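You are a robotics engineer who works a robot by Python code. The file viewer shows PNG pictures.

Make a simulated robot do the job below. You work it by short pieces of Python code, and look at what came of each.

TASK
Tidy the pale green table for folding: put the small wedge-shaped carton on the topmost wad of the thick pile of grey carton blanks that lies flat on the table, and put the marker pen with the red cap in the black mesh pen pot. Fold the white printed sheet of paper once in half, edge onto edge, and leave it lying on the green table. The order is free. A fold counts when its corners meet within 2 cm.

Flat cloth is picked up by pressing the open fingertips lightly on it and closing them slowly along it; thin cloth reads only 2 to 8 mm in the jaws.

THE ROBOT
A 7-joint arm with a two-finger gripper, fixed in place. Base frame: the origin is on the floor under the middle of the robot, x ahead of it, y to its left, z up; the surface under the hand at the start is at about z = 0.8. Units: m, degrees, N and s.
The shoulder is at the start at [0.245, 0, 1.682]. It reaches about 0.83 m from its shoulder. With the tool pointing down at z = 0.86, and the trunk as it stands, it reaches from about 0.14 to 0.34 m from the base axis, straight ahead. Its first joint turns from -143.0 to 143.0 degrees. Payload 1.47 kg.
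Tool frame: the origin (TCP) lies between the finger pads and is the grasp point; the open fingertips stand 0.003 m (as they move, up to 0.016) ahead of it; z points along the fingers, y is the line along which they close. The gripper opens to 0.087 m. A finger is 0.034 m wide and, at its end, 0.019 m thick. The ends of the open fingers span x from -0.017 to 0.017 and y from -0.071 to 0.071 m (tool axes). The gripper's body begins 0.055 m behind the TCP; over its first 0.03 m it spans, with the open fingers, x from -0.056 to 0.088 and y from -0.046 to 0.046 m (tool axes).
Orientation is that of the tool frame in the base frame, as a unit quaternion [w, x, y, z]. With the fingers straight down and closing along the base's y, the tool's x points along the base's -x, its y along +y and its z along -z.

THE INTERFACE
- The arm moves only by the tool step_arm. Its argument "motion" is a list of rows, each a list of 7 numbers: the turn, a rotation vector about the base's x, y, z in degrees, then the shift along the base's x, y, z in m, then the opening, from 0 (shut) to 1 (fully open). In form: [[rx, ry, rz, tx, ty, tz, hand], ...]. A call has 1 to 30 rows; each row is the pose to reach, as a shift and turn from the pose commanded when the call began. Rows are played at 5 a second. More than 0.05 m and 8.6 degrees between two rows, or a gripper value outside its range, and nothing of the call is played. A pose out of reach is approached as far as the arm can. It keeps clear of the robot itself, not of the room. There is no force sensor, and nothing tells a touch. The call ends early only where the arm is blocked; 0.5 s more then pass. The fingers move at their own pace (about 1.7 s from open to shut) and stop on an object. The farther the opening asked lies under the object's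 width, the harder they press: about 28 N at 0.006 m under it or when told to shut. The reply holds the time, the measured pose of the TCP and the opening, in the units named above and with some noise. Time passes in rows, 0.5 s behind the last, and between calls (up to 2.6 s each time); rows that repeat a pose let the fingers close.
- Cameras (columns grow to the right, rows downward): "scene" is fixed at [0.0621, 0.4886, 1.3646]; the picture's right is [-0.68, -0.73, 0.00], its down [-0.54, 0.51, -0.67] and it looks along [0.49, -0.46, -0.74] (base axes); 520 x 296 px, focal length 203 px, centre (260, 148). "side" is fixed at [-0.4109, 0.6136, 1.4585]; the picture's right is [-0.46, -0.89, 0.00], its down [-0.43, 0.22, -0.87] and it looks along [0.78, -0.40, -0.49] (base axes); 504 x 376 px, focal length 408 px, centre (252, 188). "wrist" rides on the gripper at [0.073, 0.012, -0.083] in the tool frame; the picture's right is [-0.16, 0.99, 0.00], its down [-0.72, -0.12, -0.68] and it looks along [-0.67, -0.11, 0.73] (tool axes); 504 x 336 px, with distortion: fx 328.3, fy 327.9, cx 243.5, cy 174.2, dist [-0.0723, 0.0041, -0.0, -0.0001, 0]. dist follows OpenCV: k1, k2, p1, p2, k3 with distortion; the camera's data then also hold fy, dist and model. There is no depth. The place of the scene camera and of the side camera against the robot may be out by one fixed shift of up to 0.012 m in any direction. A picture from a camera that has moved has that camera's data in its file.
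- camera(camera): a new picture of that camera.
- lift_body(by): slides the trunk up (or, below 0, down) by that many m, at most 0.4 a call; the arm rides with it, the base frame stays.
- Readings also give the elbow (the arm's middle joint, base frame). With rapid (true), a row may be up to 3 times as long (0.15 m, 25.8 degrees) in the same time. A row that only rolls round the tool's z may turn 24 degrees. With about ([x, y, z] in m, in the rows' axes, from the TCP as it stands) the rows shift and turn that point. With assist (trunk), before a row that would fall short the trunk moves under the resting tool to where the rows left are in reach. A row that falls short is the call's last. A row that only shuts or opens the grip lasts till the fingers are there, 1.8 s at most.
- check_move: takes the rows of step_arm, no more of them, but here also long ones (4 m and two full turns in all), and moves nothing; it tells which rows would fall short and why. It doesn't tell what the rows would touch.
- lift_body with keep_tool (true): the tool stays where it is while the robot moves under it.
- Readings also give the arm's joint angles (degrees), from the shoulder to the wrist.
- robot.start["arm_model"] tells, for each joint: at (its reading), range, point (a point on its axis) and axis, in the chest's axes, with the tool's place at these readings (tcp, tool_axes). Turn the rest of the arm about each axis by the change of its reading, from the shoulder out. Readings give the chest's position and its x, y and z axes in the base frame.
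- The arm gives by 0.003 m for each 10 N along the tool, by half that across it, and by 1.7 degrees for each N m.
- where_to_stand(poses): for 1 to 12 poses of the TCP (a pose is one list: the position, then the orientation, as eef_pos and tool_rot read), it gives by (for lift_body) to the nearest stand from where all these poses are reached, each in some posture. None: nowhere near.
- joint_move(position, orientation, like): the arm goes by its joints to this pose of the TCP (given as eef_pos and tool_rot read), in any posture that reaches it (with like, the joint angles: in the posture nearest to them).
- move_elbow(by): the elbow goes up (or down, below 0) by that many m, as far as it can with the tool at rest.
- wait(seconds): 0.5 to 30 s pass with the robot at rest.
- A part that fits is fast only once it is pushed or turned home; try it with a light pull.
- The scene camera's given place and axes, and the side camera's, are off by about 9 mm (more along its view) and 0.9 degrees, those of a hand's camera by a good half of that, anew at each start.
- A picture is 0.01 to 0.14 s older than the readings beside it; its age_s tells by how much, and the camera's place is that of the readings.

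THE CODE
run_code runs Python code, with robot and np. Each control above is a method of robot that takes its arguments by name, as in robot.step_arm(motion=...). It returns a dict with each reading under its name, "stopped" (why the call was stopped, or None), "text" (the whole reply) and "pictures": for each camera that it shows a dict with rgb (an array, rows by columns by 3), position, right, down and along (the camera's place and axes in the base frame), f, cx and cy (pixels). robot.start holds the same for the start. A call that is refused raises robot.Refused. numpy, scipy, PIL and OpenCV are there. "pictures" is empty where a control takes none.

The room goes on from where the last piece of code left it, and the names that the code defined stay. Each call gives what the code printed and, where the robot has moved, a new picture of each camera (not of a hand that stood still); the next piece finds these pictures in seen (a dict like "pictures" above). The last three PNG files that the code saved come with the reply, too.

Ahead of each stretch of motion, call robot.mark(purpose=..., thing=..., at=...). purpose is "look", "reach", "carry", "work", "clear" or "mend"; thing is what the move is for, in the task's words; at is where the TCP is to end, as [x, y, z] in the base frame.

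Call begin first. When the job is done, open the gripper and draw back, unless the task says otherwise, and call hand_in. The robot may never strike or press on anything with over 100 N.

Request:
begin()

```text
The code runs in /workdir/runs/start0.
time_s: 0.0
eef_pos: [0.3582, 0.153, 1.138]
tool_rot: [0.0, 0.0, 1.0, 0.0]
grip_width: 0.0867
joint angles: [-61.1, -4.9, -22.3, 36.3, -48.5, -38.3, 21.8]
elbow: [0.2099, 0.093, 1.3266]
trunk travel left (down, up): [-0.972, 0.268]
chest position: [0.0006, -0.0004, 1.5966]
chest axes: [[1.0, -0.0002, 0.0], [0.0002, 1.0, 0.0], [0.0, 0.0, 1.0]]
at 0 s; pictures: scene, wrist, side
```

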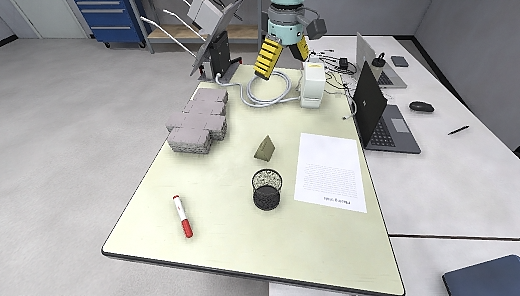

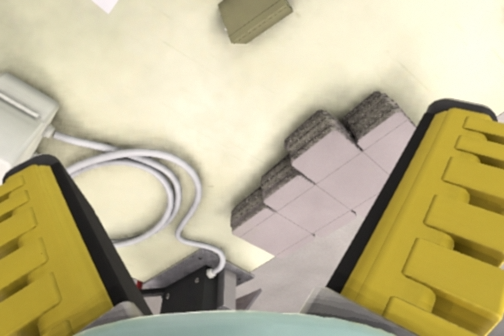

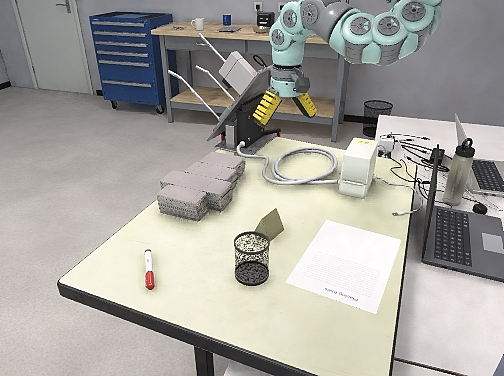

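```python
import numpy as np, cv2
from PIL import Image
s=robot.start
for k,v in s.items():
    if k not in('pictures',): print(k,v)
for k,p in s['pictures'].items():
    print(k,{a:b for a,b in p.items() if a!='rgb'})
    im=Image.fromarray(p['rgb']); im=im.resize((im.width*3,im.height*3),Image.LANCZOS); im.save(f'{k}0.png')
```

```text
stopped None
text time_s: 0.0
eef_pos: [0.3582, 0.153, 1.138]
tool_rot: [0.0, 0.0, 1.0, 0.0]
grip_width: 0.0867
joint angles: [-61.1, -4.9, -22.3, 36.3, -48.5, -38.3, 21.8]
elbow: [0.2099, 0.093, 1.3266]
trunk travel left (down, up): [-0.972, 0.268]
chest position: [0.0006, -0.0004, 1.5966]
chest axes: [[1.0, -0.0002, 0.0], [0.0002, 1.0, 0.0], [0.0, 0.0, 1.0]]
time_s 0.0
eef_pos [0.3582, 0.153, 1.138]
tool_rot [0.0, 0.0, 1.0, 0.0]
grip_width 0.0867
joint angles [-61.1, -4.9, -22.3, 36.3, -48.5, -38.3, 21.8]
elbow [0.2099, 0.093, 1.3266]
trunk travel left (down, up) [-0.972, 0.268]
chest position [0.0006, -0.0004, 1.5966]
chest axes [[1.0, -0.0002, 0.0], [0.0002, 1.0, 0.0], [0.0, 0.0, 1.0]]
arm_model {'at': [-61.13, -4.89, -22.33, 36.26, -48.48, -38.26, 21.79], 'range': [[-141.0, 141.0], [-24.0, 37.0], [-36.0, 36.0], [-17.0, 37.0], [-164.0, 164.0], [-39.0, 39.0], [-172.0, 172.0]], 'point': [[0.245, 0.0, 0.085], [0.2392, -0.0105, -0.0931], [0.2125, -0.0219, -0.1806], [0.2083, 0.0924, -0.2679], [0.2479, 0.1083, -0.2482], [0.3579, 0.1522, -0.276], [0.3579, 0.1522, -0.336]], 'axis': [[0.0, 0.0, -1.0], [2.6271, -1.4486, 0.0], [-0.9342, -1.6942, 0.5068], [2.1471, -1.9977, -2.7201], [0.8435, 0.3367, 0.4185], [1.1124, -2.7861, -0.0002], [-0.0004, -0.0001, -1.0]], 'slides': [False, False, False, False, False, False, False], 'tcp': [0.3579, 0.1522, -0.4584], 'tool_axes': [[-1.0, 0.0005, 0.0004], [0.0005, 1.0, -0.0001], [-0.0004, -0.0001, -1.0]]}
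scene {'position': array([0.0621, 0.4886, 1.3646]), 'right': array([-0.6817, -0.7316,  0.    ]), 'down': array([-0.543 ,  0.506 , -0.6702]), 'along': array([ 0.4903, -0.4569, -0.7422]), 'f': 202.7, 'cx': 260.0, 'cy': 148.0, 'age_s': 0.09}
wrist {'position': array([0.2853, 0.1635, 1.2218]), 'right': array([ 1.587e-01,  9.873e-01, -2.000e-04]), 'down': array([ 0.7236, -0.1163,  0.6803]), 'along': array([ 0.6717, -0.108 , -0.7329]), 'f': 328.3, 'cx': 243.5, 'cy': 174.2, 'fy': 327.9, 'dist': array([-0.0723,  0.0041, -0.    , -0.0001,  0.    ]), 'model': 'radial', 'age_s': 0.028}
side {'position': array([-0.4109,  0.6136,  1.4585]), 'right': array([-0.4574, -0.8893,  0.    ]), 'down': array([-0.4336,  0.223 , -0.8731]), 'along': array([ 0.7764, -0.3993, -0.4876]), 'f': 408.5, 'cx': 252.0, 'cy': 188.0, 'age_s': 0.051}
at 0 s; pictures: scene0.png, wrist0.png, side0.png
```

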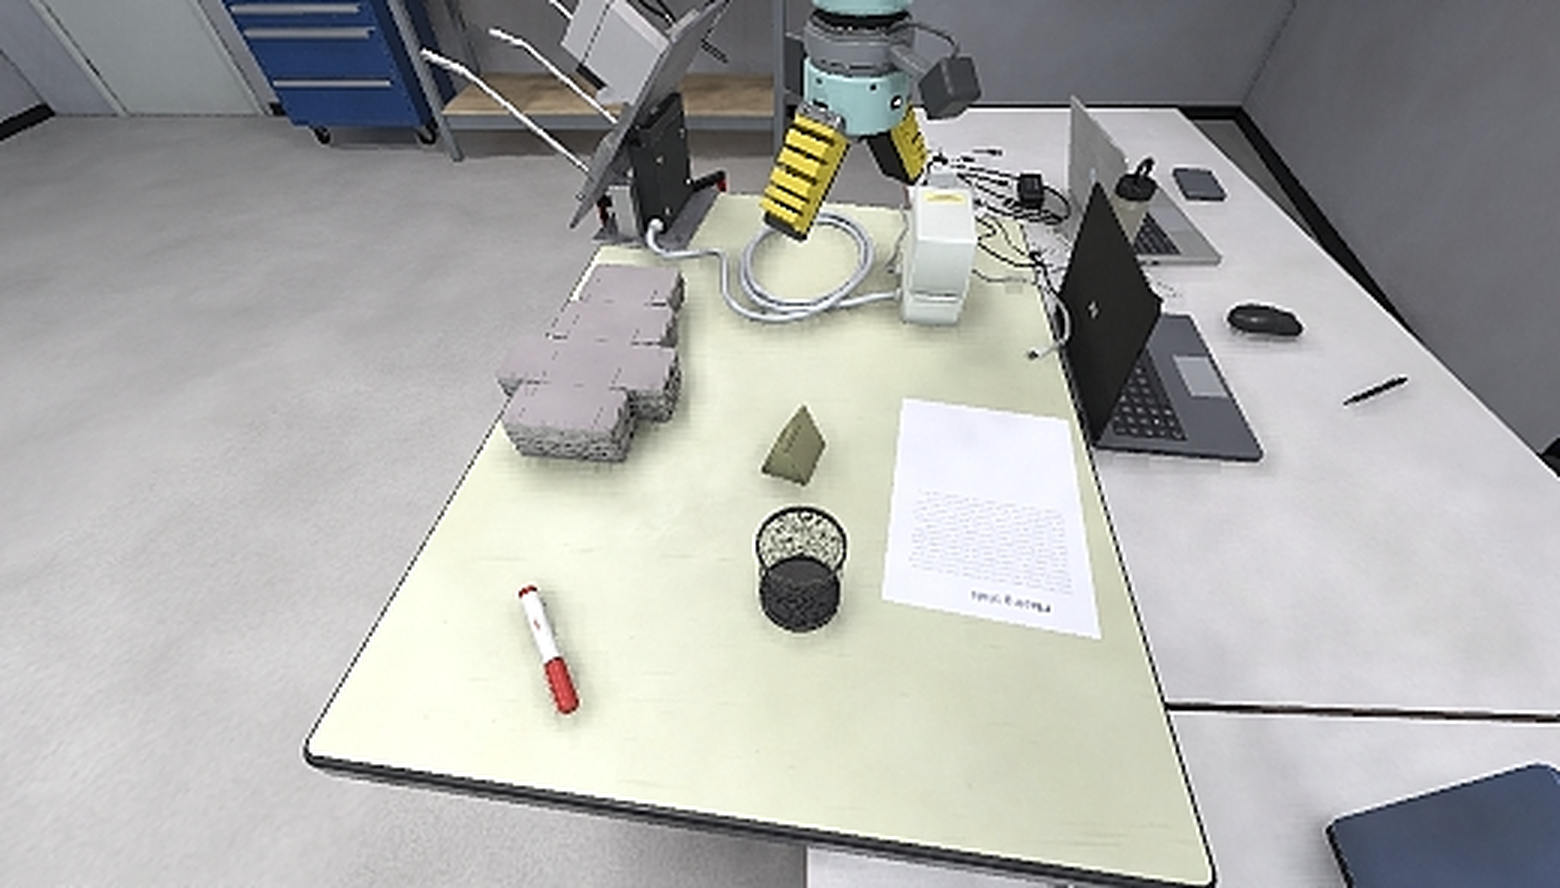

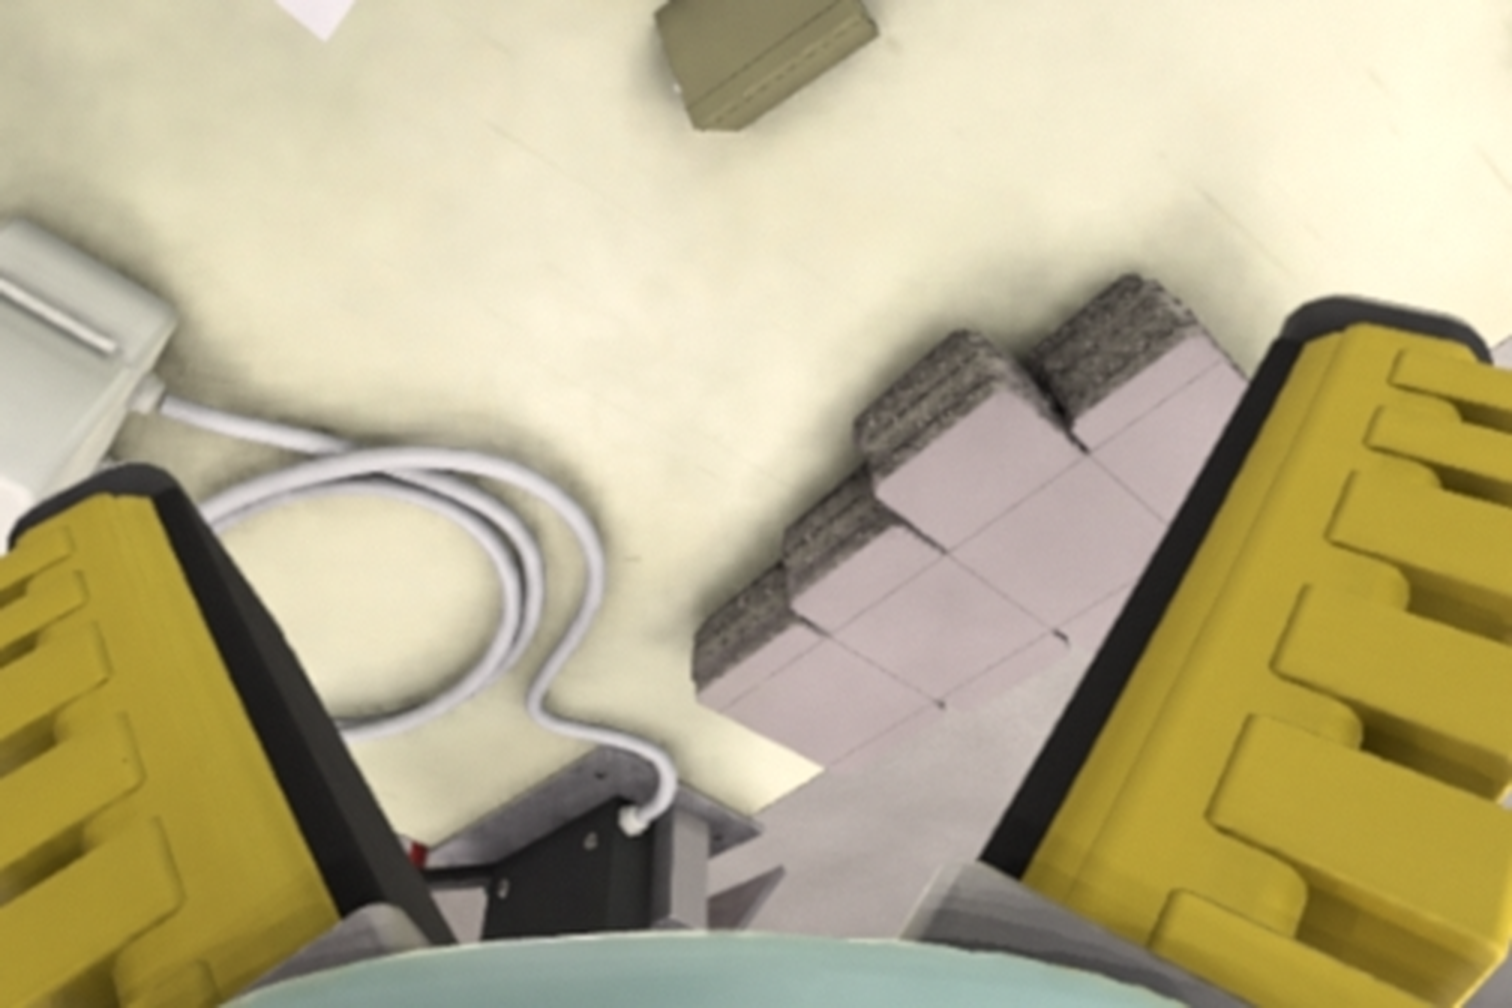

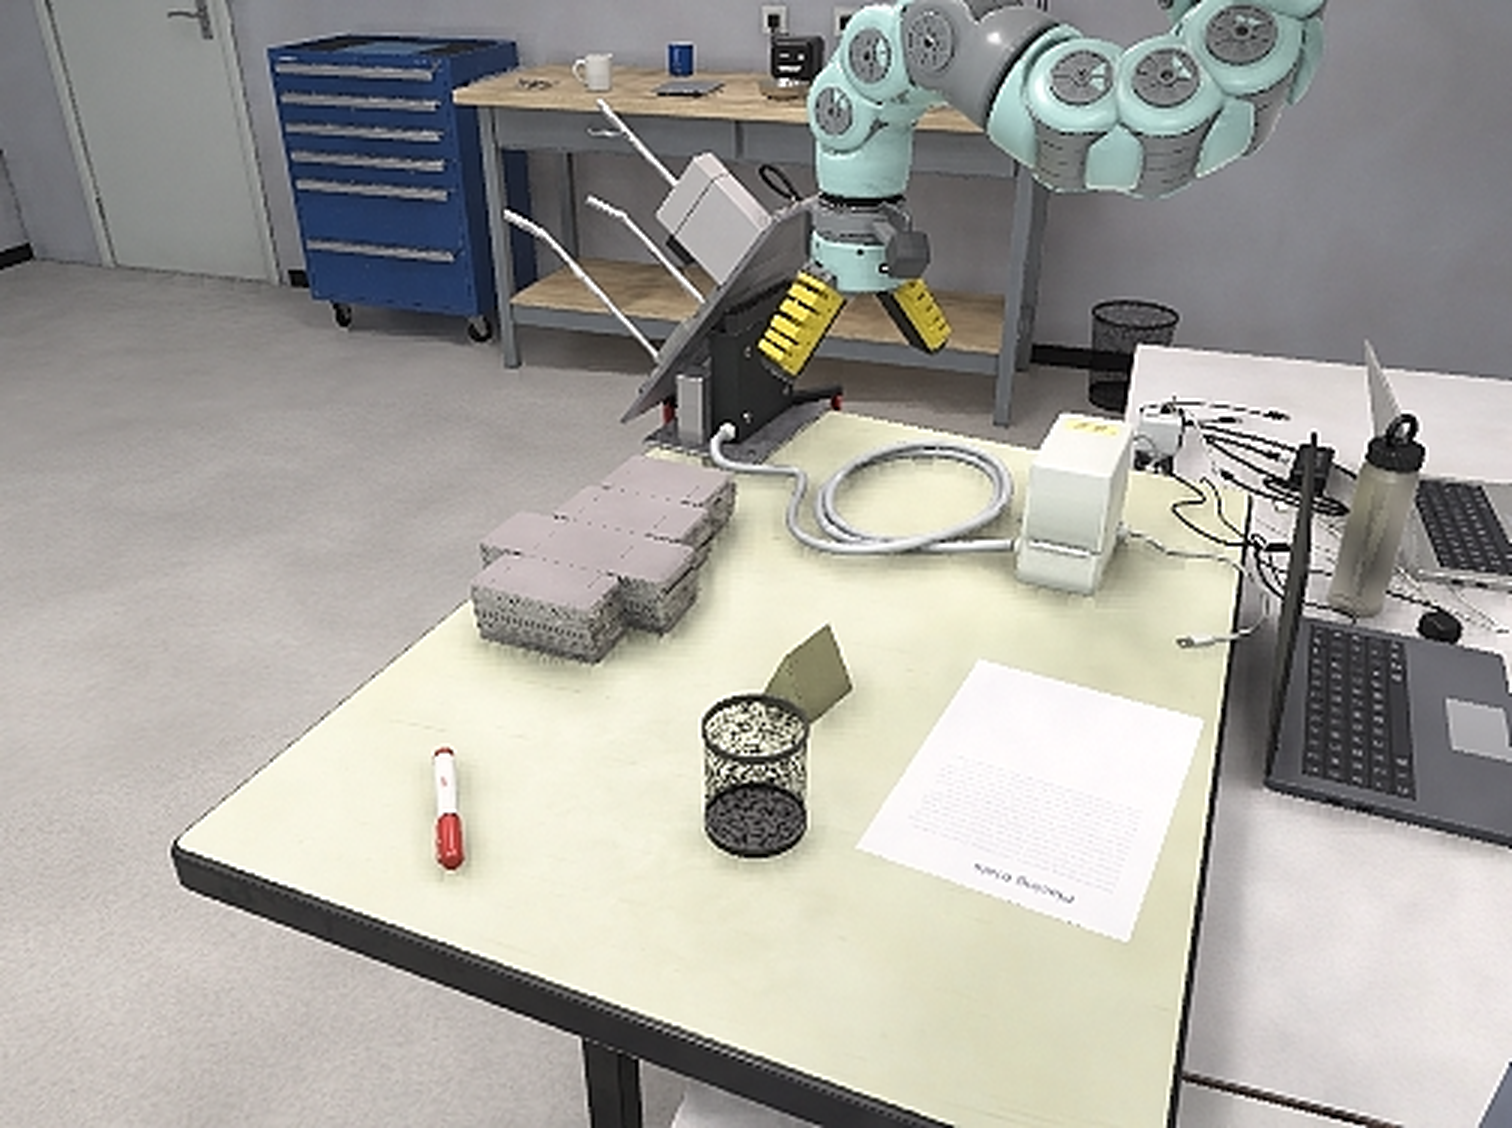

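```python
from scipy.spatial.transform import Rotation as Rot
np.set_printoptions(precision=4,suppress=True)
def ray(p,u,v):
    if 'dist' in p:
        K=np.array([[p['f'],0,p['cx']],[0,p['fy'],p['cy']],[0,0,1]])
        x,y=cv2.undistortPoints(np.array([[[u,v]]],float),K,np.array(p['dist'],float))[0,0]
    else:
        x=(u-p['cx'])/p['f'];y=(v-p['cy'])/p['f']
    d=np.array(p['along'])+x*np.array(p['right'])+y*np.array(p['down'])
    return np.array(p['position']),d/np.linalg.norm(d)
def onz(p,u,v,z):
    o,d=ray(p,u,v);return o+d*(z-o[2])/d[2]
def proj(p,X):
    X=np.asarray(X,float)-p['position'];x=X@p['right'];y=X@p['down'];z=X@p['along']
    x=x/z;y=y/z
    if 'dist' in p:
        r2=x*x+y*y;k=1+p['dist'][0]*r2+p['dist'][1]*r2*r2
        return np.stack([p['f']*x*k+p['cx'],p['fy']*y*k+p['cy']],-1)
    return np.stack([p['f']*x+p['cx'],p['f']*y+p['cy']],-1)
def tri(*obs):
    A=np.zeros((3,3));b=np.zeros(3);rs=[ray(*o) for o in obs]
    for o,d in rs:
        M=np.eye(3)-np.outer(d,d);A+=M;b+=M@o
    X=np.linalg.solve(A,b)
    return X,[np.linalg.norm(np.cross(X-o,d)) for o,d in rs]
def avg(cam,n=6):
    ps=[robot.camera(camera=cam)['pictures'][cam] for i in range(n)]
    p=dict(ps[-1]);p['rgb']=np.mean([q['rgb'].astype(float) for q in ps],0).round().astype(np.uint8)
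    p['position']=np.mean([q['position'] for q in ps],0)
    return p
def crop(p,box,name,sc=8,grid=10,pts=None):
    from PIL import ImageDraw
    rgb=p['rgb'] if isinstance(p,dict) else p
    x0,y0,x1,y1=box
    im=Image.fromarray(rgb).crop(box).resize(((x1-x0)*sc,(y1-y0)*sc),Image.BICUBIC)
    d=ImageDraw.Draw(im)
    if grid:
        for x in range((x0+grid-1)//grid*grid,x1,grid):
            X=(x-x0+0.5)*sc;d.line([X,0,X,8],fill=(255,0,0));d.text((X+2,8),str(x),fill=(255,0,0))
            for y in range((y0+grid-1)//grid*grid,y1,grid):
                Y=(y-y0+0.5)*sc;d.ellipse([X-1,Y-1,X+1,Y+1],fill=(255,0,0))
        for y in range((y0+grid-1)//grid*grid,y1,grid):
            Y=(y-y0+0.5)*sc;d.line([0,Y,8,Y],fill=(255,0,0));d.text((10,Y-5),str(y),fill=(255,0,0))
    if pts is not None:
        for u,v in pts:
            X=(u-x0+0.5)*sc;Y=(v-y0+0.5)*sc;d.ellipse([X-3,Y-3,X+3,Y+3],outline=(0,0,255))
    im.save(name)
S0=avg('scene');D0=avg('side');W0=avg('wrist')
crop(S0,(230,115,310,220),'a.png',10)
crop(D0,(220,190,310,295),'b.png',10)
crop(W0,(190,0,320,70),'c.png',8)
```

```text
at 0 s; pictures: a.png, b.png, c.png
```

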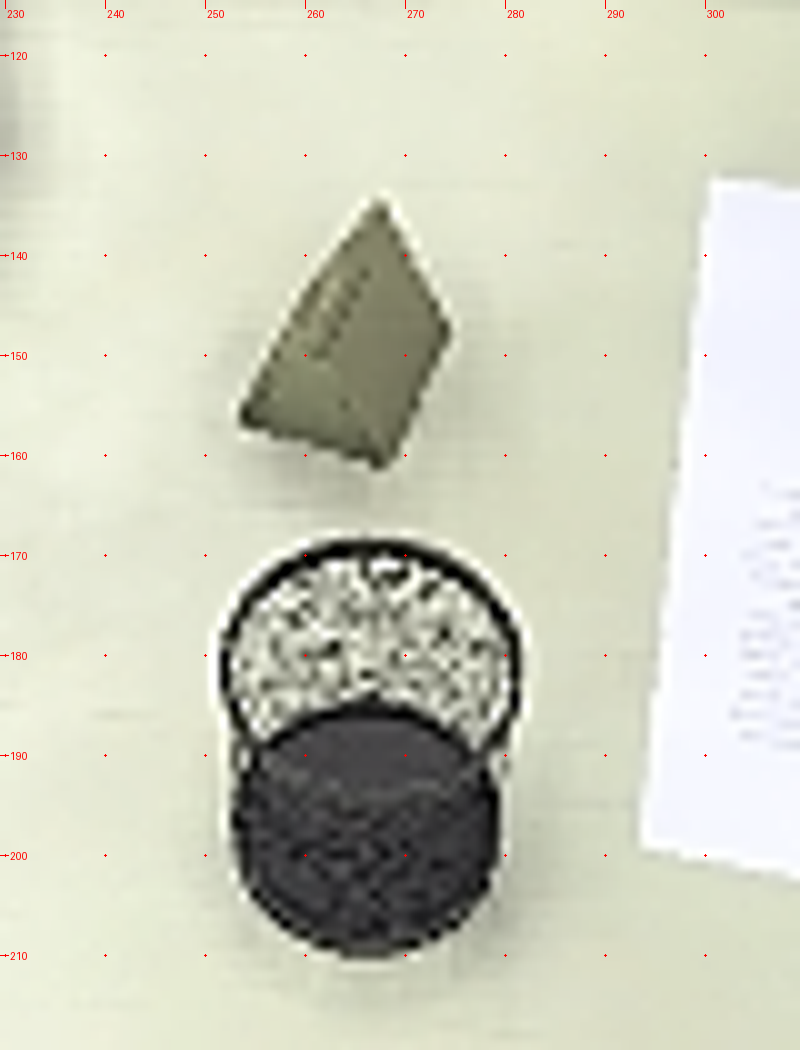

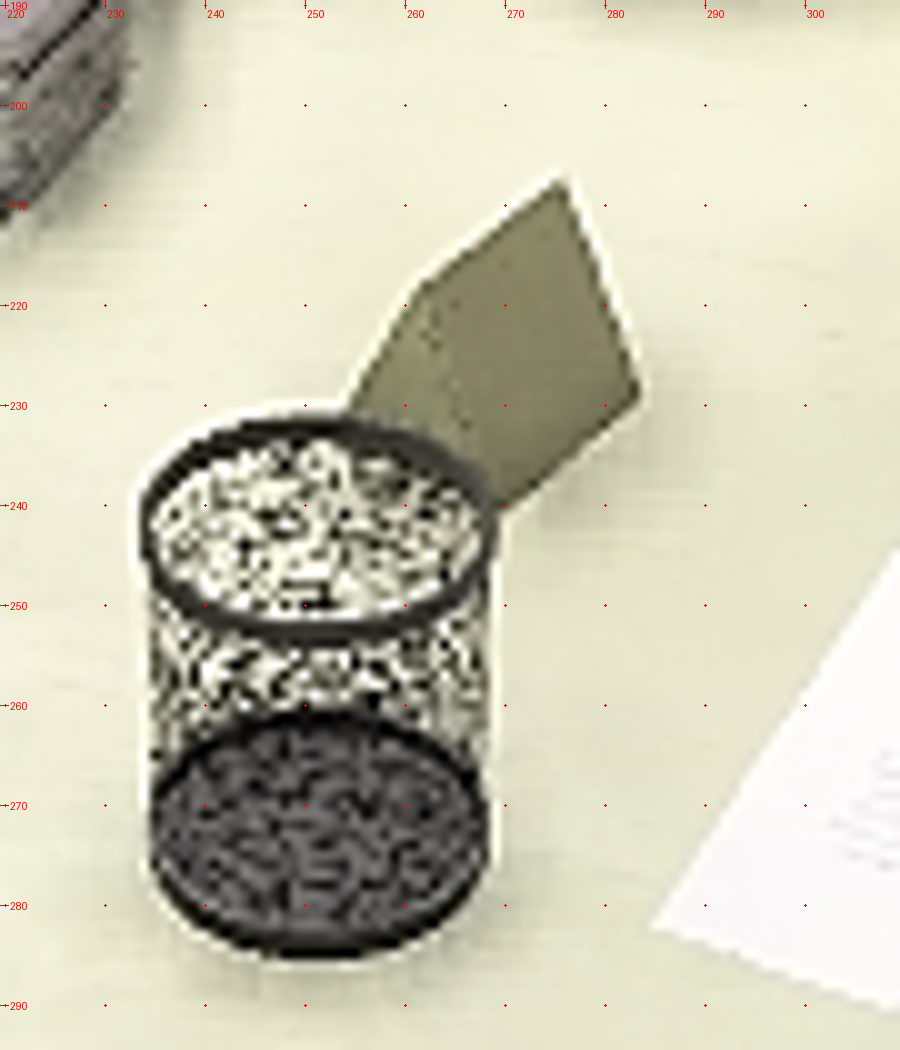

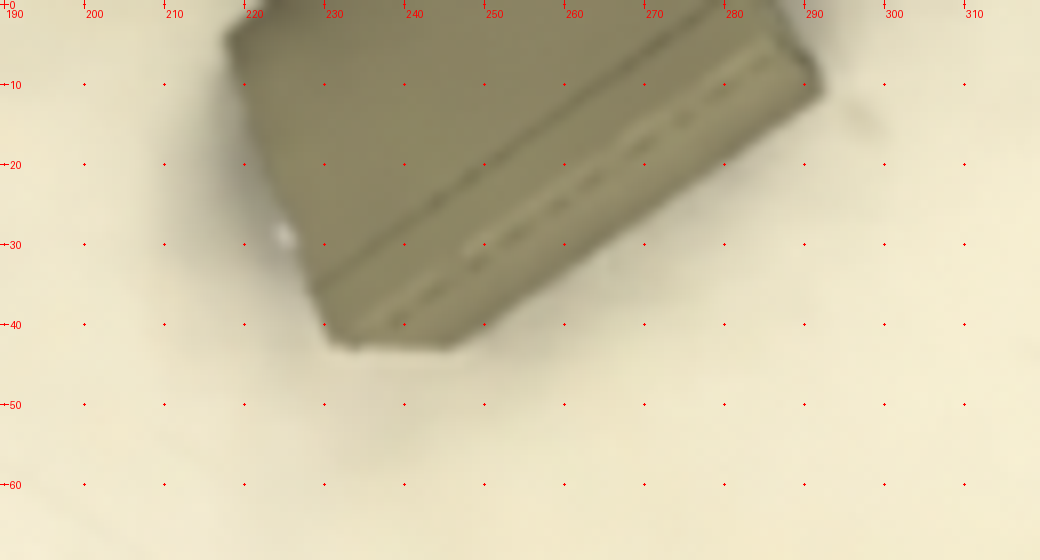

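```python
crop(S0,(280,120,380,225),'a.png',10)
crop(D0,(275,205,415,325),'b.png',8)
crop(W0,(70,0,140,30),'c.png',8)
```

```text
at 0 s; pictures: a.png, b.png, c.png
```

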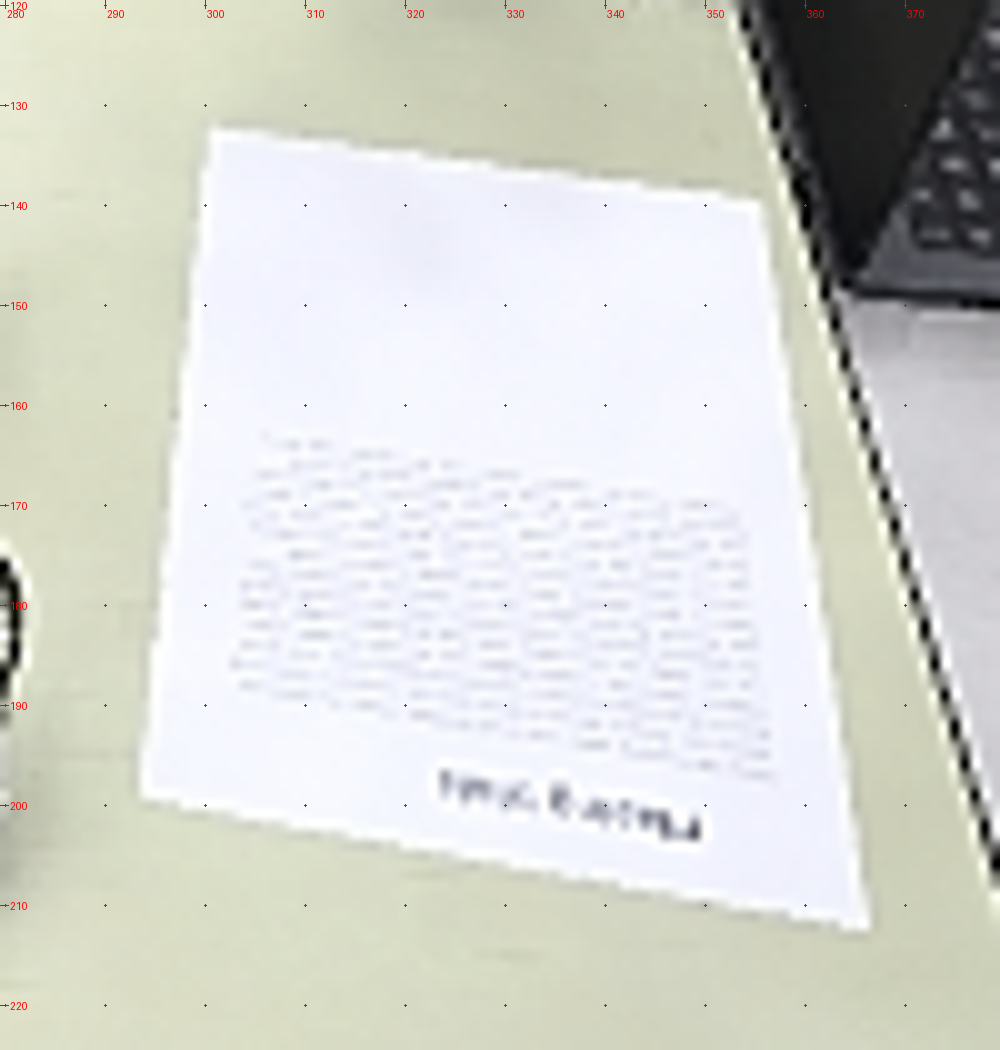

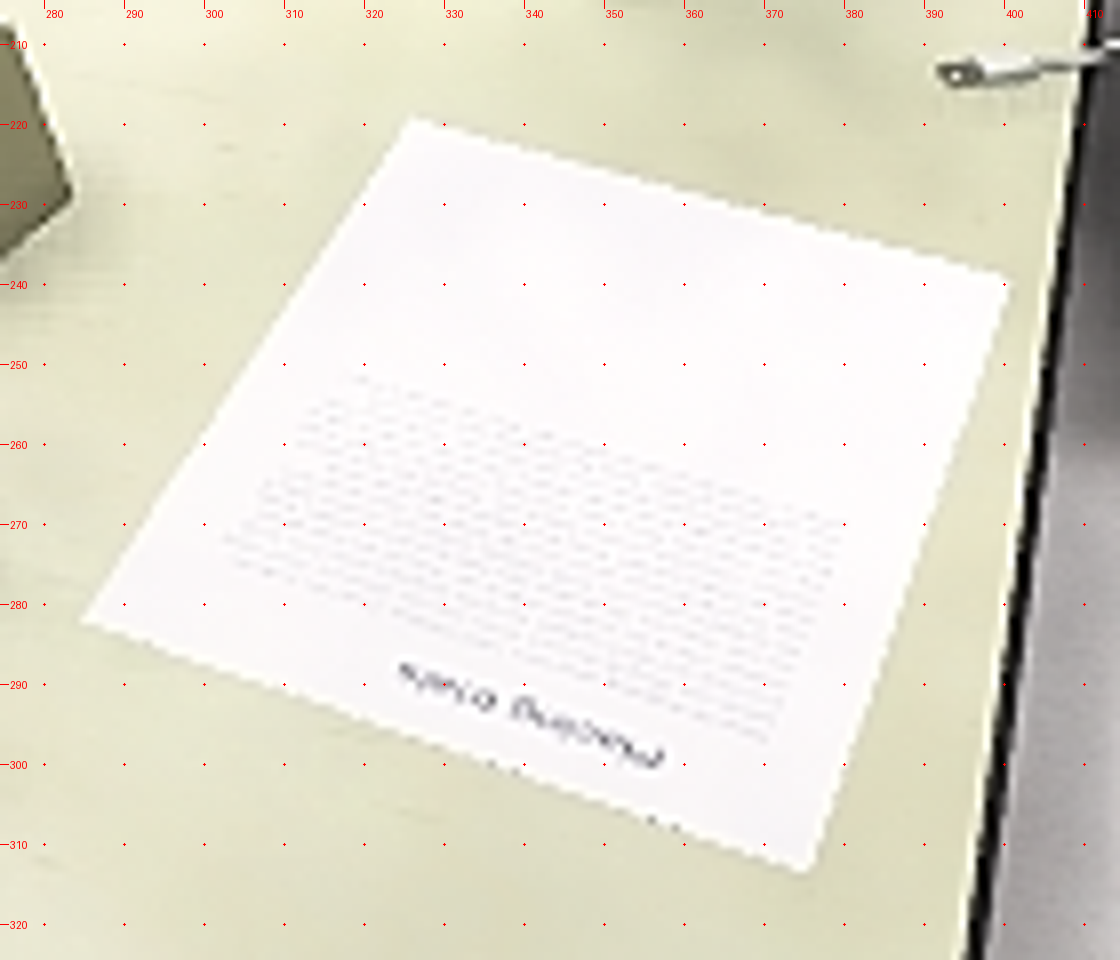

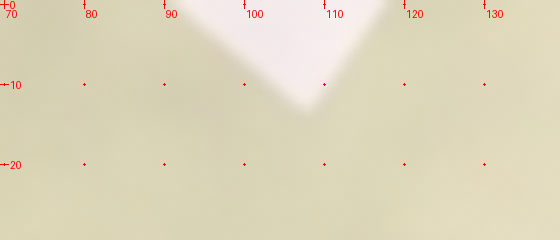

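```python
crop(S0,(155,75,245,165),'a.png',10)
crop(D0,(145,140,260,230),'b.png',10)
crop(W0,(220,80,430,280),'c.png',5)
```

```text
at 0 s; pictures: a.png, b.png, c.png
```

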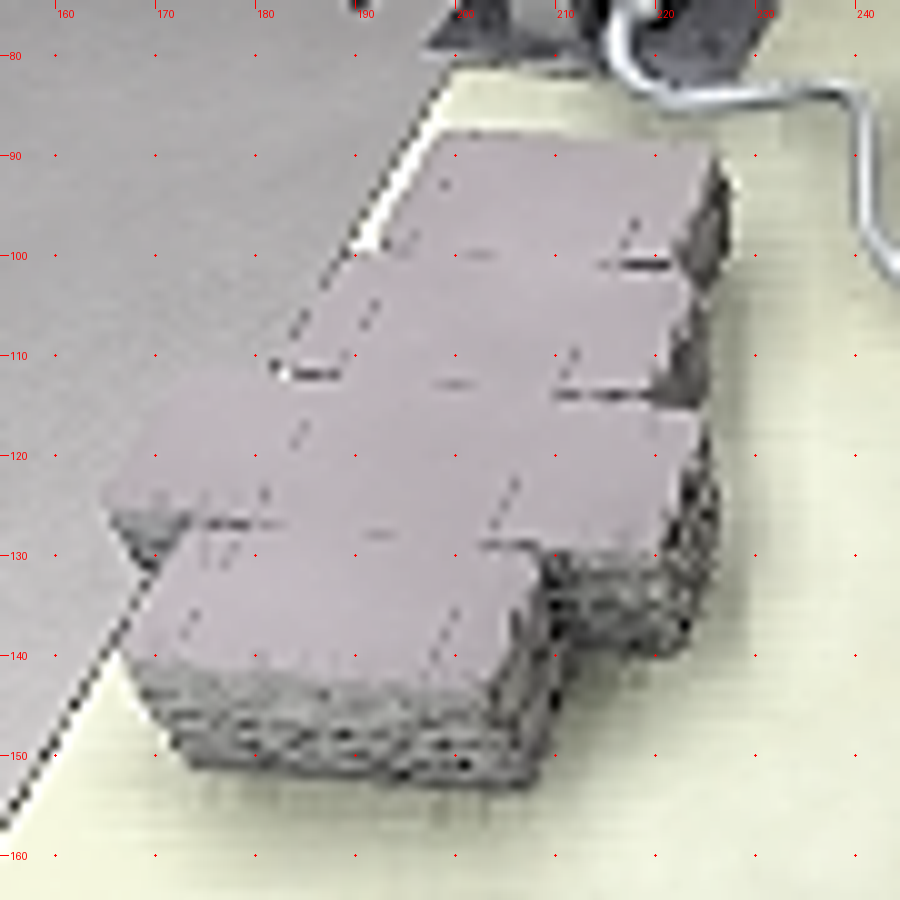

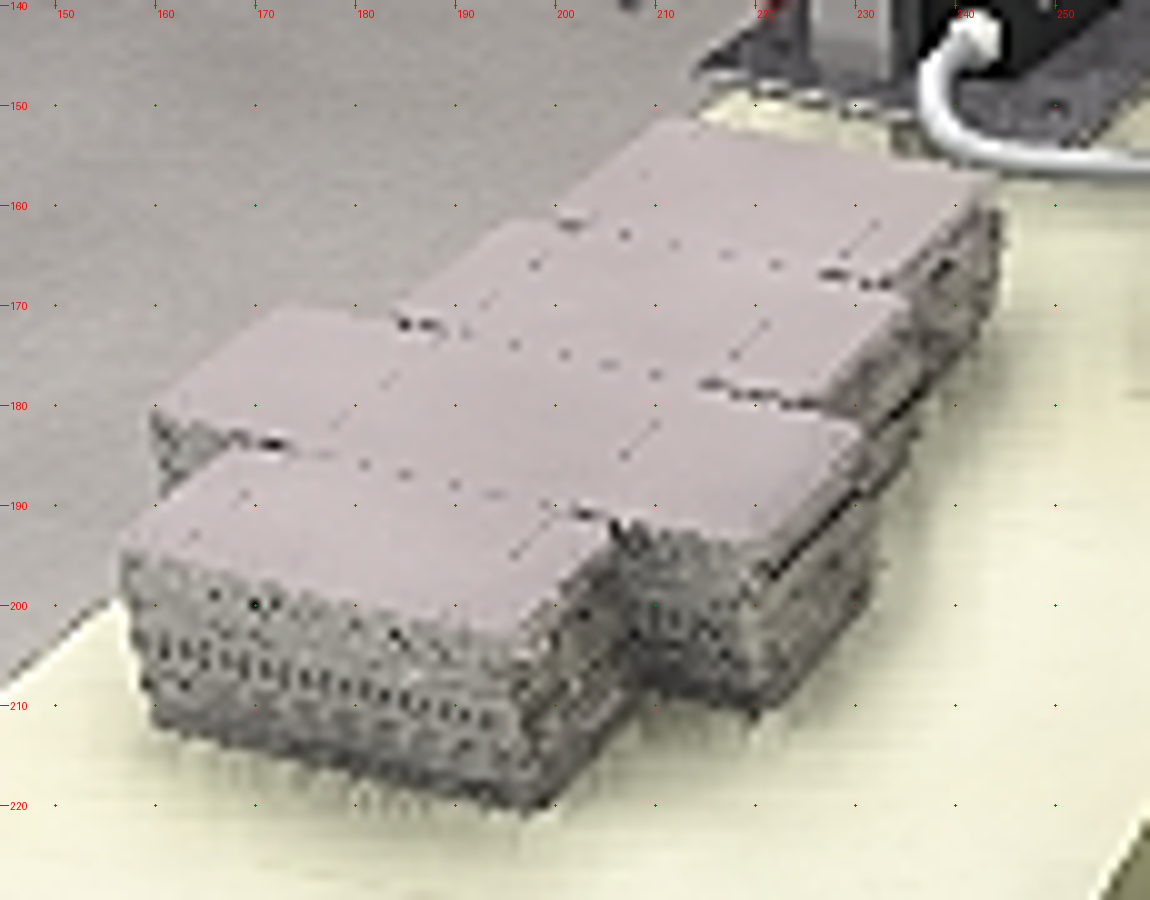

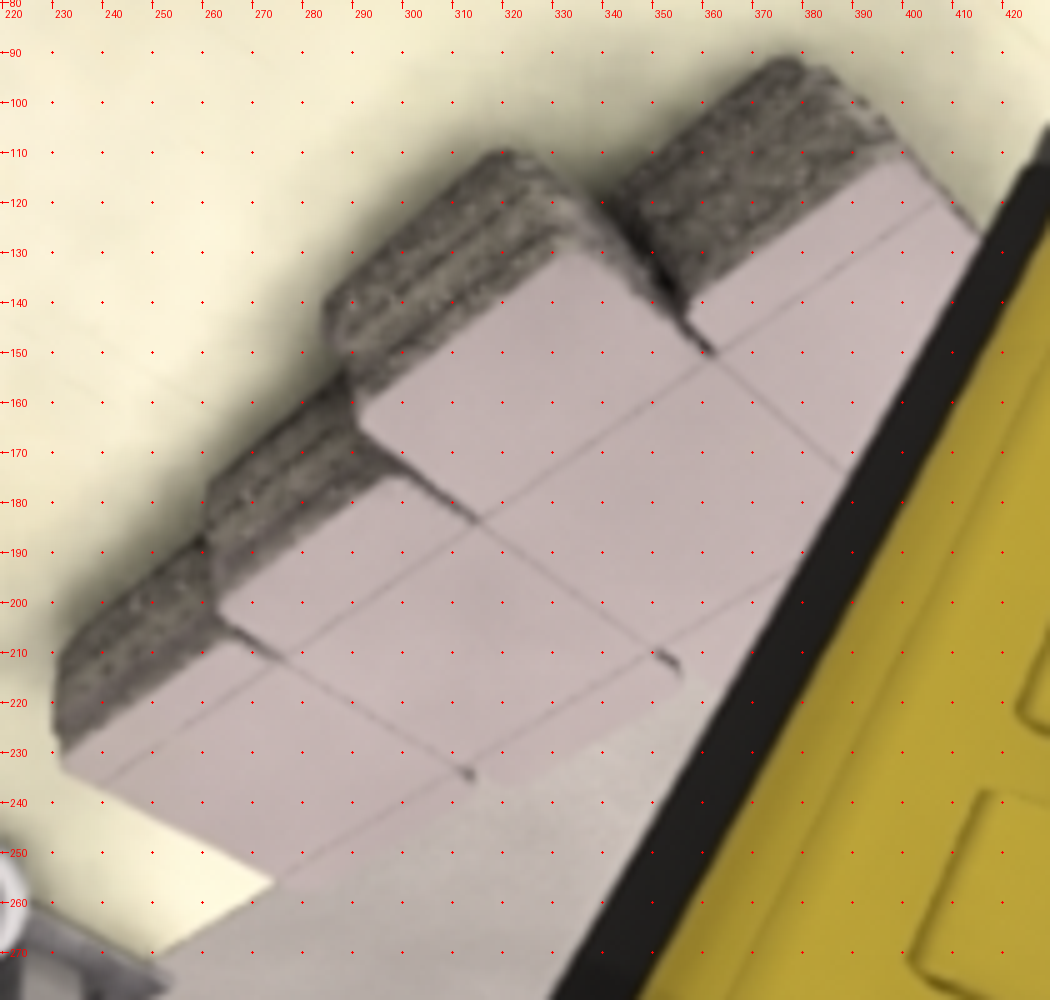

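```python
crop(S0,(160,185,210,245),'a.png',12)
crop(D0,(125,240,175,300),'b.png',12)
crop(D0,(235,50,330,135),'c.png',10)
```

```text
at 0 s; pictures: a.png, b.png, c.png
```

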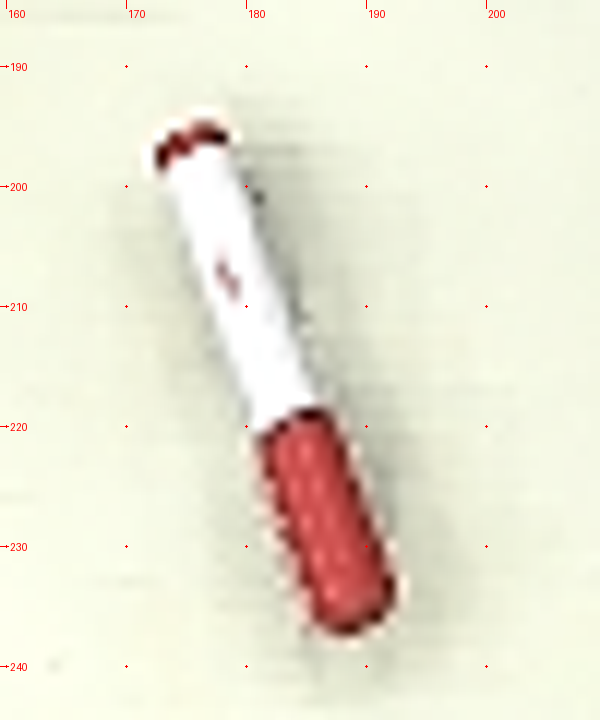

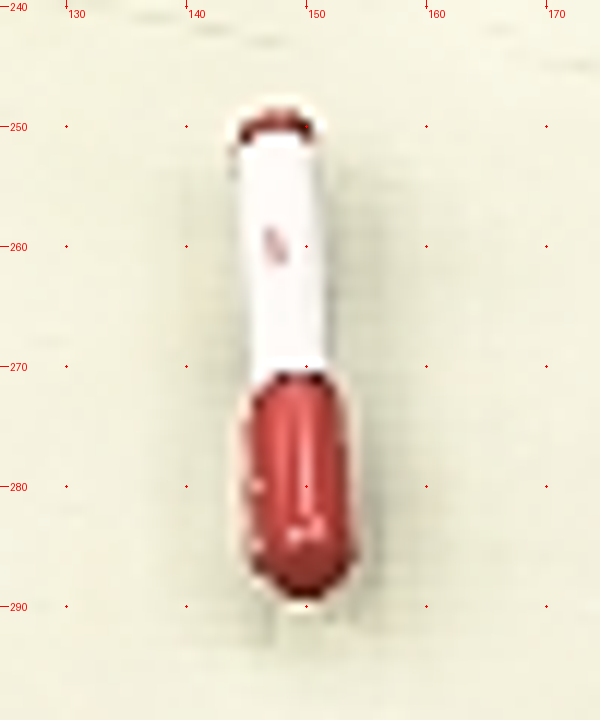

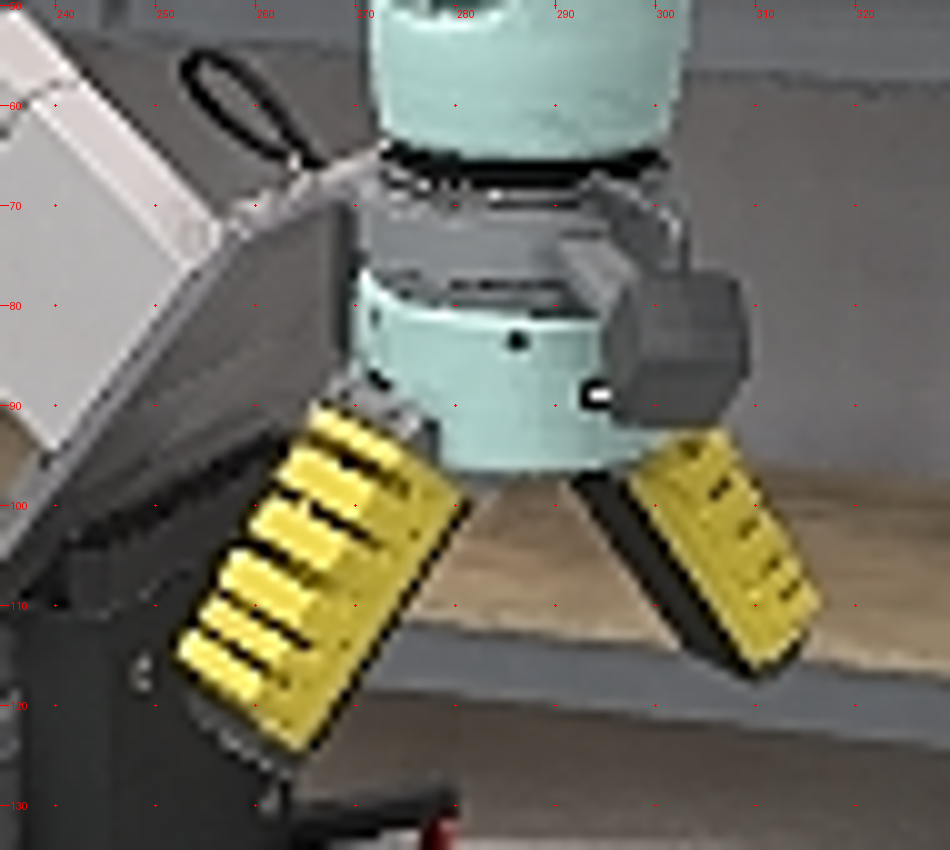

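```python
pts={
'shA':[(S0,300.3,132.1),(D0,325.8,218.9),(W0,108,13.8)],
'shB':[(S0,355.7,139.6),(D0,401.0,239.5)],
'shC':[(S0,366.6,212.6),(D0,375.7,313.8)],
'shD':[(S0,293.2,199.3),(D0,284.3,282.2)],
'ridgeFar':[(S0,267.6,134.3),(D0,275.6,207.2),(W0,231,42.5)],
'cR':[(S0,274.7,147.5),(D0,283.7,229),(W0,217.3,4.3)],
'cL':[(S0,253.2,156.8),(W0,292.5,11.2)],
'pile1':[(S0,203.3,142.8),(D0,195.5,202.8),(W0,400,110.5)],
'pile2':[(S0,226,89),(D0,244,157),(W0,231.5,232.5)],
'pile3':[(S0,197.8,87.5),(D0,210.5,151.2),(W0,274.3,256)],
'pile4':[(S0,166.5,140),(D0,156.3,194.3)],
'pile5':[(S0,164.5,125),(D0,159,180.5)],
'pilex':[(S0,202.5,128.8),(D0,201.5,190.8),(W0,362.5,150.5)],
'piley':[(S0,210,113.8),(D0,214.5,177.8),(W0,315.5,183.7)],
'potTop':[(S0,266.6,181.5),(D0,251.3,242.3)],
'potBot':[(S0,266.1,197.5),(D0,251.4,273)],
'penEnd':[(S0,175.3,195.8),(D0,147.5,250)],
'penCap':[(S0,189,235),(D0,149.7,286.5)],
}
for k,o in pts.items():
    X,e=tri(*o);print(k,X,np.array(e),'| z.8:',[onz(*q,0.8)[:2] for q in o])
```

```text
shA [ 0.3779 -0.0264  0.8041] [0.0069 0.0068 0.007 ] | z.8: [array([ 0.3874, -0.037 ]), array([ 0.3752, -0.0324]), array([ 0.379 , -0.0206])]
shB [ 0.2165 -0.1748  0.785 ] [0.003 0.003] | z.8: [array([ 0.213, -0.162]), array([ 0.2005, -0.1527])]
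shC [0.0373 0.0791 0.7869] [0.0015 0.0015] | z.8: [array([0.0377, 0.0867]), array([0.0281, 0.0914])]
shD [0.2156 0.2038 0.7845] [0.0006 0.0006] | z.8: [array([0.2115, 0.2108]), array([0.2011, 0.2139])]
ridgeFar [0.4135 0.1234 0.8684] [0.0049 0.0074 0.0059] | z.8: [array([0.4683, 0.0685]), array([0.4979, 0.0653]), array([0.4405, 0.1222])]
cR [0.3887 0.1092 0.8072] [0.0062 0.0074 0.0063] | z.8: [array([0.3992, 0.0989]), array([0.3874, 0.1031]), array([0.3919, 0.1145])]
cL [0.4063 0.2007 0.8232] [0.0006 0.0006] | z.8: [array([0.4205, 0.1882]), array([0.414 , 0.2032])]
pile1 [0.5199 0.3141 0.8807] [0.0046 0.0077 0.0047] | z.8: [array([0.6033, 0.282 ]), array([0.6341, 0.2734]), array([0.5796, 0.3556])]
pile2 [0.7242 0.0678 0.8822] [0.0061 0.009  0.0047] | z.8: [array([ 0.8492, -0.0082]), array([ 0.8679, -0.0097]), array([0.8334, 0.0498])]
pile3 [0.8505 0.1345 0.8614] [0.0063 0.0024 0.0048] | z.8: [array([0.9593, 0.0893]), array([0.977 , 0.0838]), array([0.9365, 0.1305])]
pile4 [0.6567 0.3868 0.8489] [0.0015 0.0015] | z.8: [array([0.7138, 0.3786]), array([0.7415, 0.3672])]
pile5 [0.7342 0.3563 0.8512] [0.0017 0.0017] | z.8: [array([0.8021, 0.3448]), array([0.8298, 0.333 ])]
pilex [0.5819 0.2754 0.8767] [0.0061 0.0087 0.0036] | z.8: [array([0.6736, 0.2413]), array([0.6964, 0.2296]), array([0.6502, 0.3047])]
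piley [0.633  0.2114 0.8792] [0.005  0.007  0.0032] | z.8: [array([0.7352, 0.1639]), array([0.7614, 0.1566]), array([0.7157, 0.2262])]
potTop [0.2762 0.2629 0.8819] [0.0009 0.0009] | z.8: [array([0.3125, 0.2258]), array([0.374, 0.212])]
potBot [0.2764 0.2622 0.7887] [0.0004 0.0004] | z.8: [array([0.2723, 0.2671]), array([0.2649, 0.2677])]
penEnd [0.4669 0.468  0.8011] [0.0007 0.0007] | z.8: [array([0.4679, 0.4686]), array([0.4679, 0.4671])]
penCap [0.336  0.4973 0.7956] [0.0004 0.0004] | z.8: [array([0.334 , 0.4977]), array([0.3309, 0.4977])]
at 0 s; pictures: none, as the robot has not moved
```

```python
from scipy.optimize import least_squares
def q2R(q): return Rot.from_quat([q[1],q[2],q[3],q[0]]).as_matrix()
def R2q(R):
    q=Rot.from_matrix(R).as_quat();return [q[3],q[0],q[1],q[2]]
S0['cam']='scene';D0['cam']='side';W0['cam']='wrist'
def corr(p,c):
    q=dict(p);A=np.array([p['right'],p['down'],p['along']],float).T
    U,_,Vt=np.linalg.svd(A);A=U@Vt
    q['position']=np.array(p['position'])+A@c[:3]
    B=A@Rot.from_rotvec(c[3:]).as_matrix()
    q['right'],q['down'],q['along']=B[:,0],B[:,1],B[:,2]
    return q
CAL={'scene':np.zeros(6),'side':np.zeros(6),'wrist':np.zeros(6)}
def C(p): return corr(p,CAL[p['cam']])
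def bundle(pts,ontable,extra=None,sig=0.5,verbose=True):
    names=list(pts);X0=[]
    for k in names:
        o=pts[k]
        X0.append(onz(*o[0],0.8) if (len(o)==1 or k in ontable) else tri(*o)[0])
    x0=np.concatenate([np.zeros(18),[0.8],np.ravel(X0)])
    cams=['scene','side','wrist']
    def res(x):
        cal={c:x[6*i:6*i+6] for i,c in enumerate(cams)};zt=x[18];P=dict(zip(names,x[19:].reshape(-1,3)));r=[];cache={}
        for k in names:
            for p,u,v in pts[k]:
                if id(p) not in cache: cache[id(p)]=corr(p,cal[p['cam']])
                r+=list((proj(cache[id(p)],P[k])-[u,v])/(sig*(1.6 if p['cam']=='wrist' else 1)))
            if k in ontable: r.append((P[k][2]-zt-ontable[k])/0.0007)
        for c in cams:
            s=(0.003,0.0055) if c=='wrist' else (0.007,0.009)
            r+=list(cal[c][:3]/s[0])+list(cal[c][3:]/s[1])
        r.append((zt-0.8)/0.02)
        if extra: r+=extra(P,zt)
        return np.array(r)
    sol=least_squares(res,x0,loss='soft_l1',x_scale=0.01)
    x=sol.x
    for i,c in enumerate(cams): CAL[c]=x[6*i:6*i+6]
    P=dict(zip(names,x[19:].reshape(-1,3)))
    cov=np.linalg.pinv(sol.jac.T@sol.jac)
    if verbose:
        print('cost',sol.cost,'zt',x[18],'+-',np.sqrt(cov[18,18]))
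        for c in cams: print(c,CAL[c][:3],np.degrees(CAL[c][3:]))
        for i,k in enumerate(names): print(k,P[k],'sd',np.sqrt(np.diag(cov)[19+3*i:22+3*i]).round(4),[np.round(proj(C(p),P[k])-[u,v],1).tolist() for p,u,v in pts[k]])
    return P,x[18]
pts['cNR']=[(S0,268,161.5)]
pts['cFL']=[(W0,246,43.2)]
ontable={k:0.0 for k in ['shA','shB','shC','shD','cR','cL','cNR','cFL']}
ontable['penEnd']=0.009;ontable['penCap']=0.01
def extra(P,zt):
    r=[]
    zs=[P[k][2] for k in P if k.startswith('pile')]
    r+=[(z-np.mean(zs))/0.001 for z in zs]
    r+=list((P['potTop'][:2]-P['potBot'][:2])/0.001)
    A,B,Cc,D=[P['sh'+k] for k in 'ABCD']
    r+=list((A+Cc-B-D)[:2]/0.0005);r.append((np.linalg.norm(A-Cc)-np.linalg.norm(B-D))/0.0005)
    return r
P,zt=bundle(pts,ontable,extra)
n=np.linalg.norm
print(n(P['shA']-P['shB']),n(P['shA']-P['shD']),n(P['cR']-P['cNR']),n(P['cL']-P['cFL']),n(P['cR']-P['cFL']),n(P['cL']-P['cNR']))
```

```text
cost 18.24737697786387 zt 0.8048045301536559 +- 0.005351822941676486
scene [-0.0016  0.002  -0.0046] [-0.425  -0.168   0.1903]
side [-0.0074 -0.0023  0.0022] [ 0.0434 -0.1659 -0.1098]
wrist [-0.0015 -0.0006  0.0002] [-0.2284 -0.0106 -0.1741]
shA [ 0.3792 -0.021   0.8049] sd [0.0044 0.005  0.0054] [[-0.0, -0.0], [-0.0, 0.2], [0.0, -0.0]]
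shB [ 0.2071 -0.1432  0.8047] sd [0.0042 0.0057 0.0054] [[-0.1, 0.0], [0.1, -0.1]]
shC [0.0342 0.1002 0.8048] sd [0.0037 0.0045 0.0054] [[-0.1, 0.1], [0.0, -0.0]]
shD [0.2062 0.2225 0.8048] sd [0.0036 0.0039 0.0054] [[-0.0, 0.1], [0.0, -0.1]]
ridgeFar [0.417  0.1265 0.8658] sd [0.0043 0.004  0.0053] [[-0.1, -0.2], [0.0, 0.1], [0.0, -0.1]]
cR [0.3916 0.1127 0.8048] sd [0.0043 0.0042 0.0054] [[-0.1, 0.0], [0.1, 0.0], [0.1, 0.0]]
cL [0.4132 0.2002 0.8048] sd [0.0044 0.0039 0.0054] [[-0.1, -0.0], [-0.0, -0.1]]
pile1 [0.5284 0.3189 0.873 ] sd [0.0054 0.004  0.0052] [[-0.3, 0.4], [-0.2, 0.0], [-1.0, -0.2]]
pile2 [0.7406 0.0666 0.8724] sd [0.0084 0.0052 0.0053] [[-0.1, -0.0], [-0.4, -0.1], [-0.6, -0.4]]
pile3 [0.8357 0.1483 0.8719] sd [0.0097 0.0054 0.0053] [[0.5, -0.0], [0.4, 0.1], [7.4, 1.4]]
pile4 [0.6261 0.4014 0.8722] sd [0.0069 0.0043 0.0053] [[-0.1, 0.2], [0.1, -0.2]]
pile5 [0.7035 0.3716 0.8723] sd [0.0077 0.0044 0.0053] [[-0.1, -0.0], [0.1, 0.1]]
pilex [0.5884 0.279  0.872 ] sd [0.0062 0.004  0.0052] [[1.0, 0.0], [-0.4, -0.4], [0.1, -0.0]]
piley [0.6434 0.214  0.8722] sd [0.0068 0.0041 0.0052] [[0.1, -0.0], [0.0, 0.1], [0.2, 0.1]]
potTop [0.265  0.2792 0.8992] sd [0.0042 0.004  0.0054] [[0.2, -0.2], [-0.2, 0.1]]
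potBot [0.265  0.2791 0.809 ] sd [0.0042 0.004  0.0062] [[0.1, -0.1], [-0.2, 0.0]]
penEnd [0.4563 0.4778 0.8139] sd [0.0055 0.0043 0.0054] [[-0.2, -0.3], [0.1, 0.5]]
penCap [0.3236 0.5068 0.8147] sd [0.0045 0.0043 0.0054] [[-0.1, 0.3], [0.1, -0.3]]
cNR [0.3616 0.1766 0.8048] sd [0.0046 0.0044 0.0054] [[-0.0, 0.0]]
cFL [0.4436 0.1391 0.8048] sd [0.0047 0.0042 0.0054] [[-0.0, -0.0]]
0.21102953078867093 0.29866672226587254 0.0705941683636044 0.06834340100580259 0.058310660099411465 0.0568026449211304
at 0 s; pictures: none, as the robot has not moved
```

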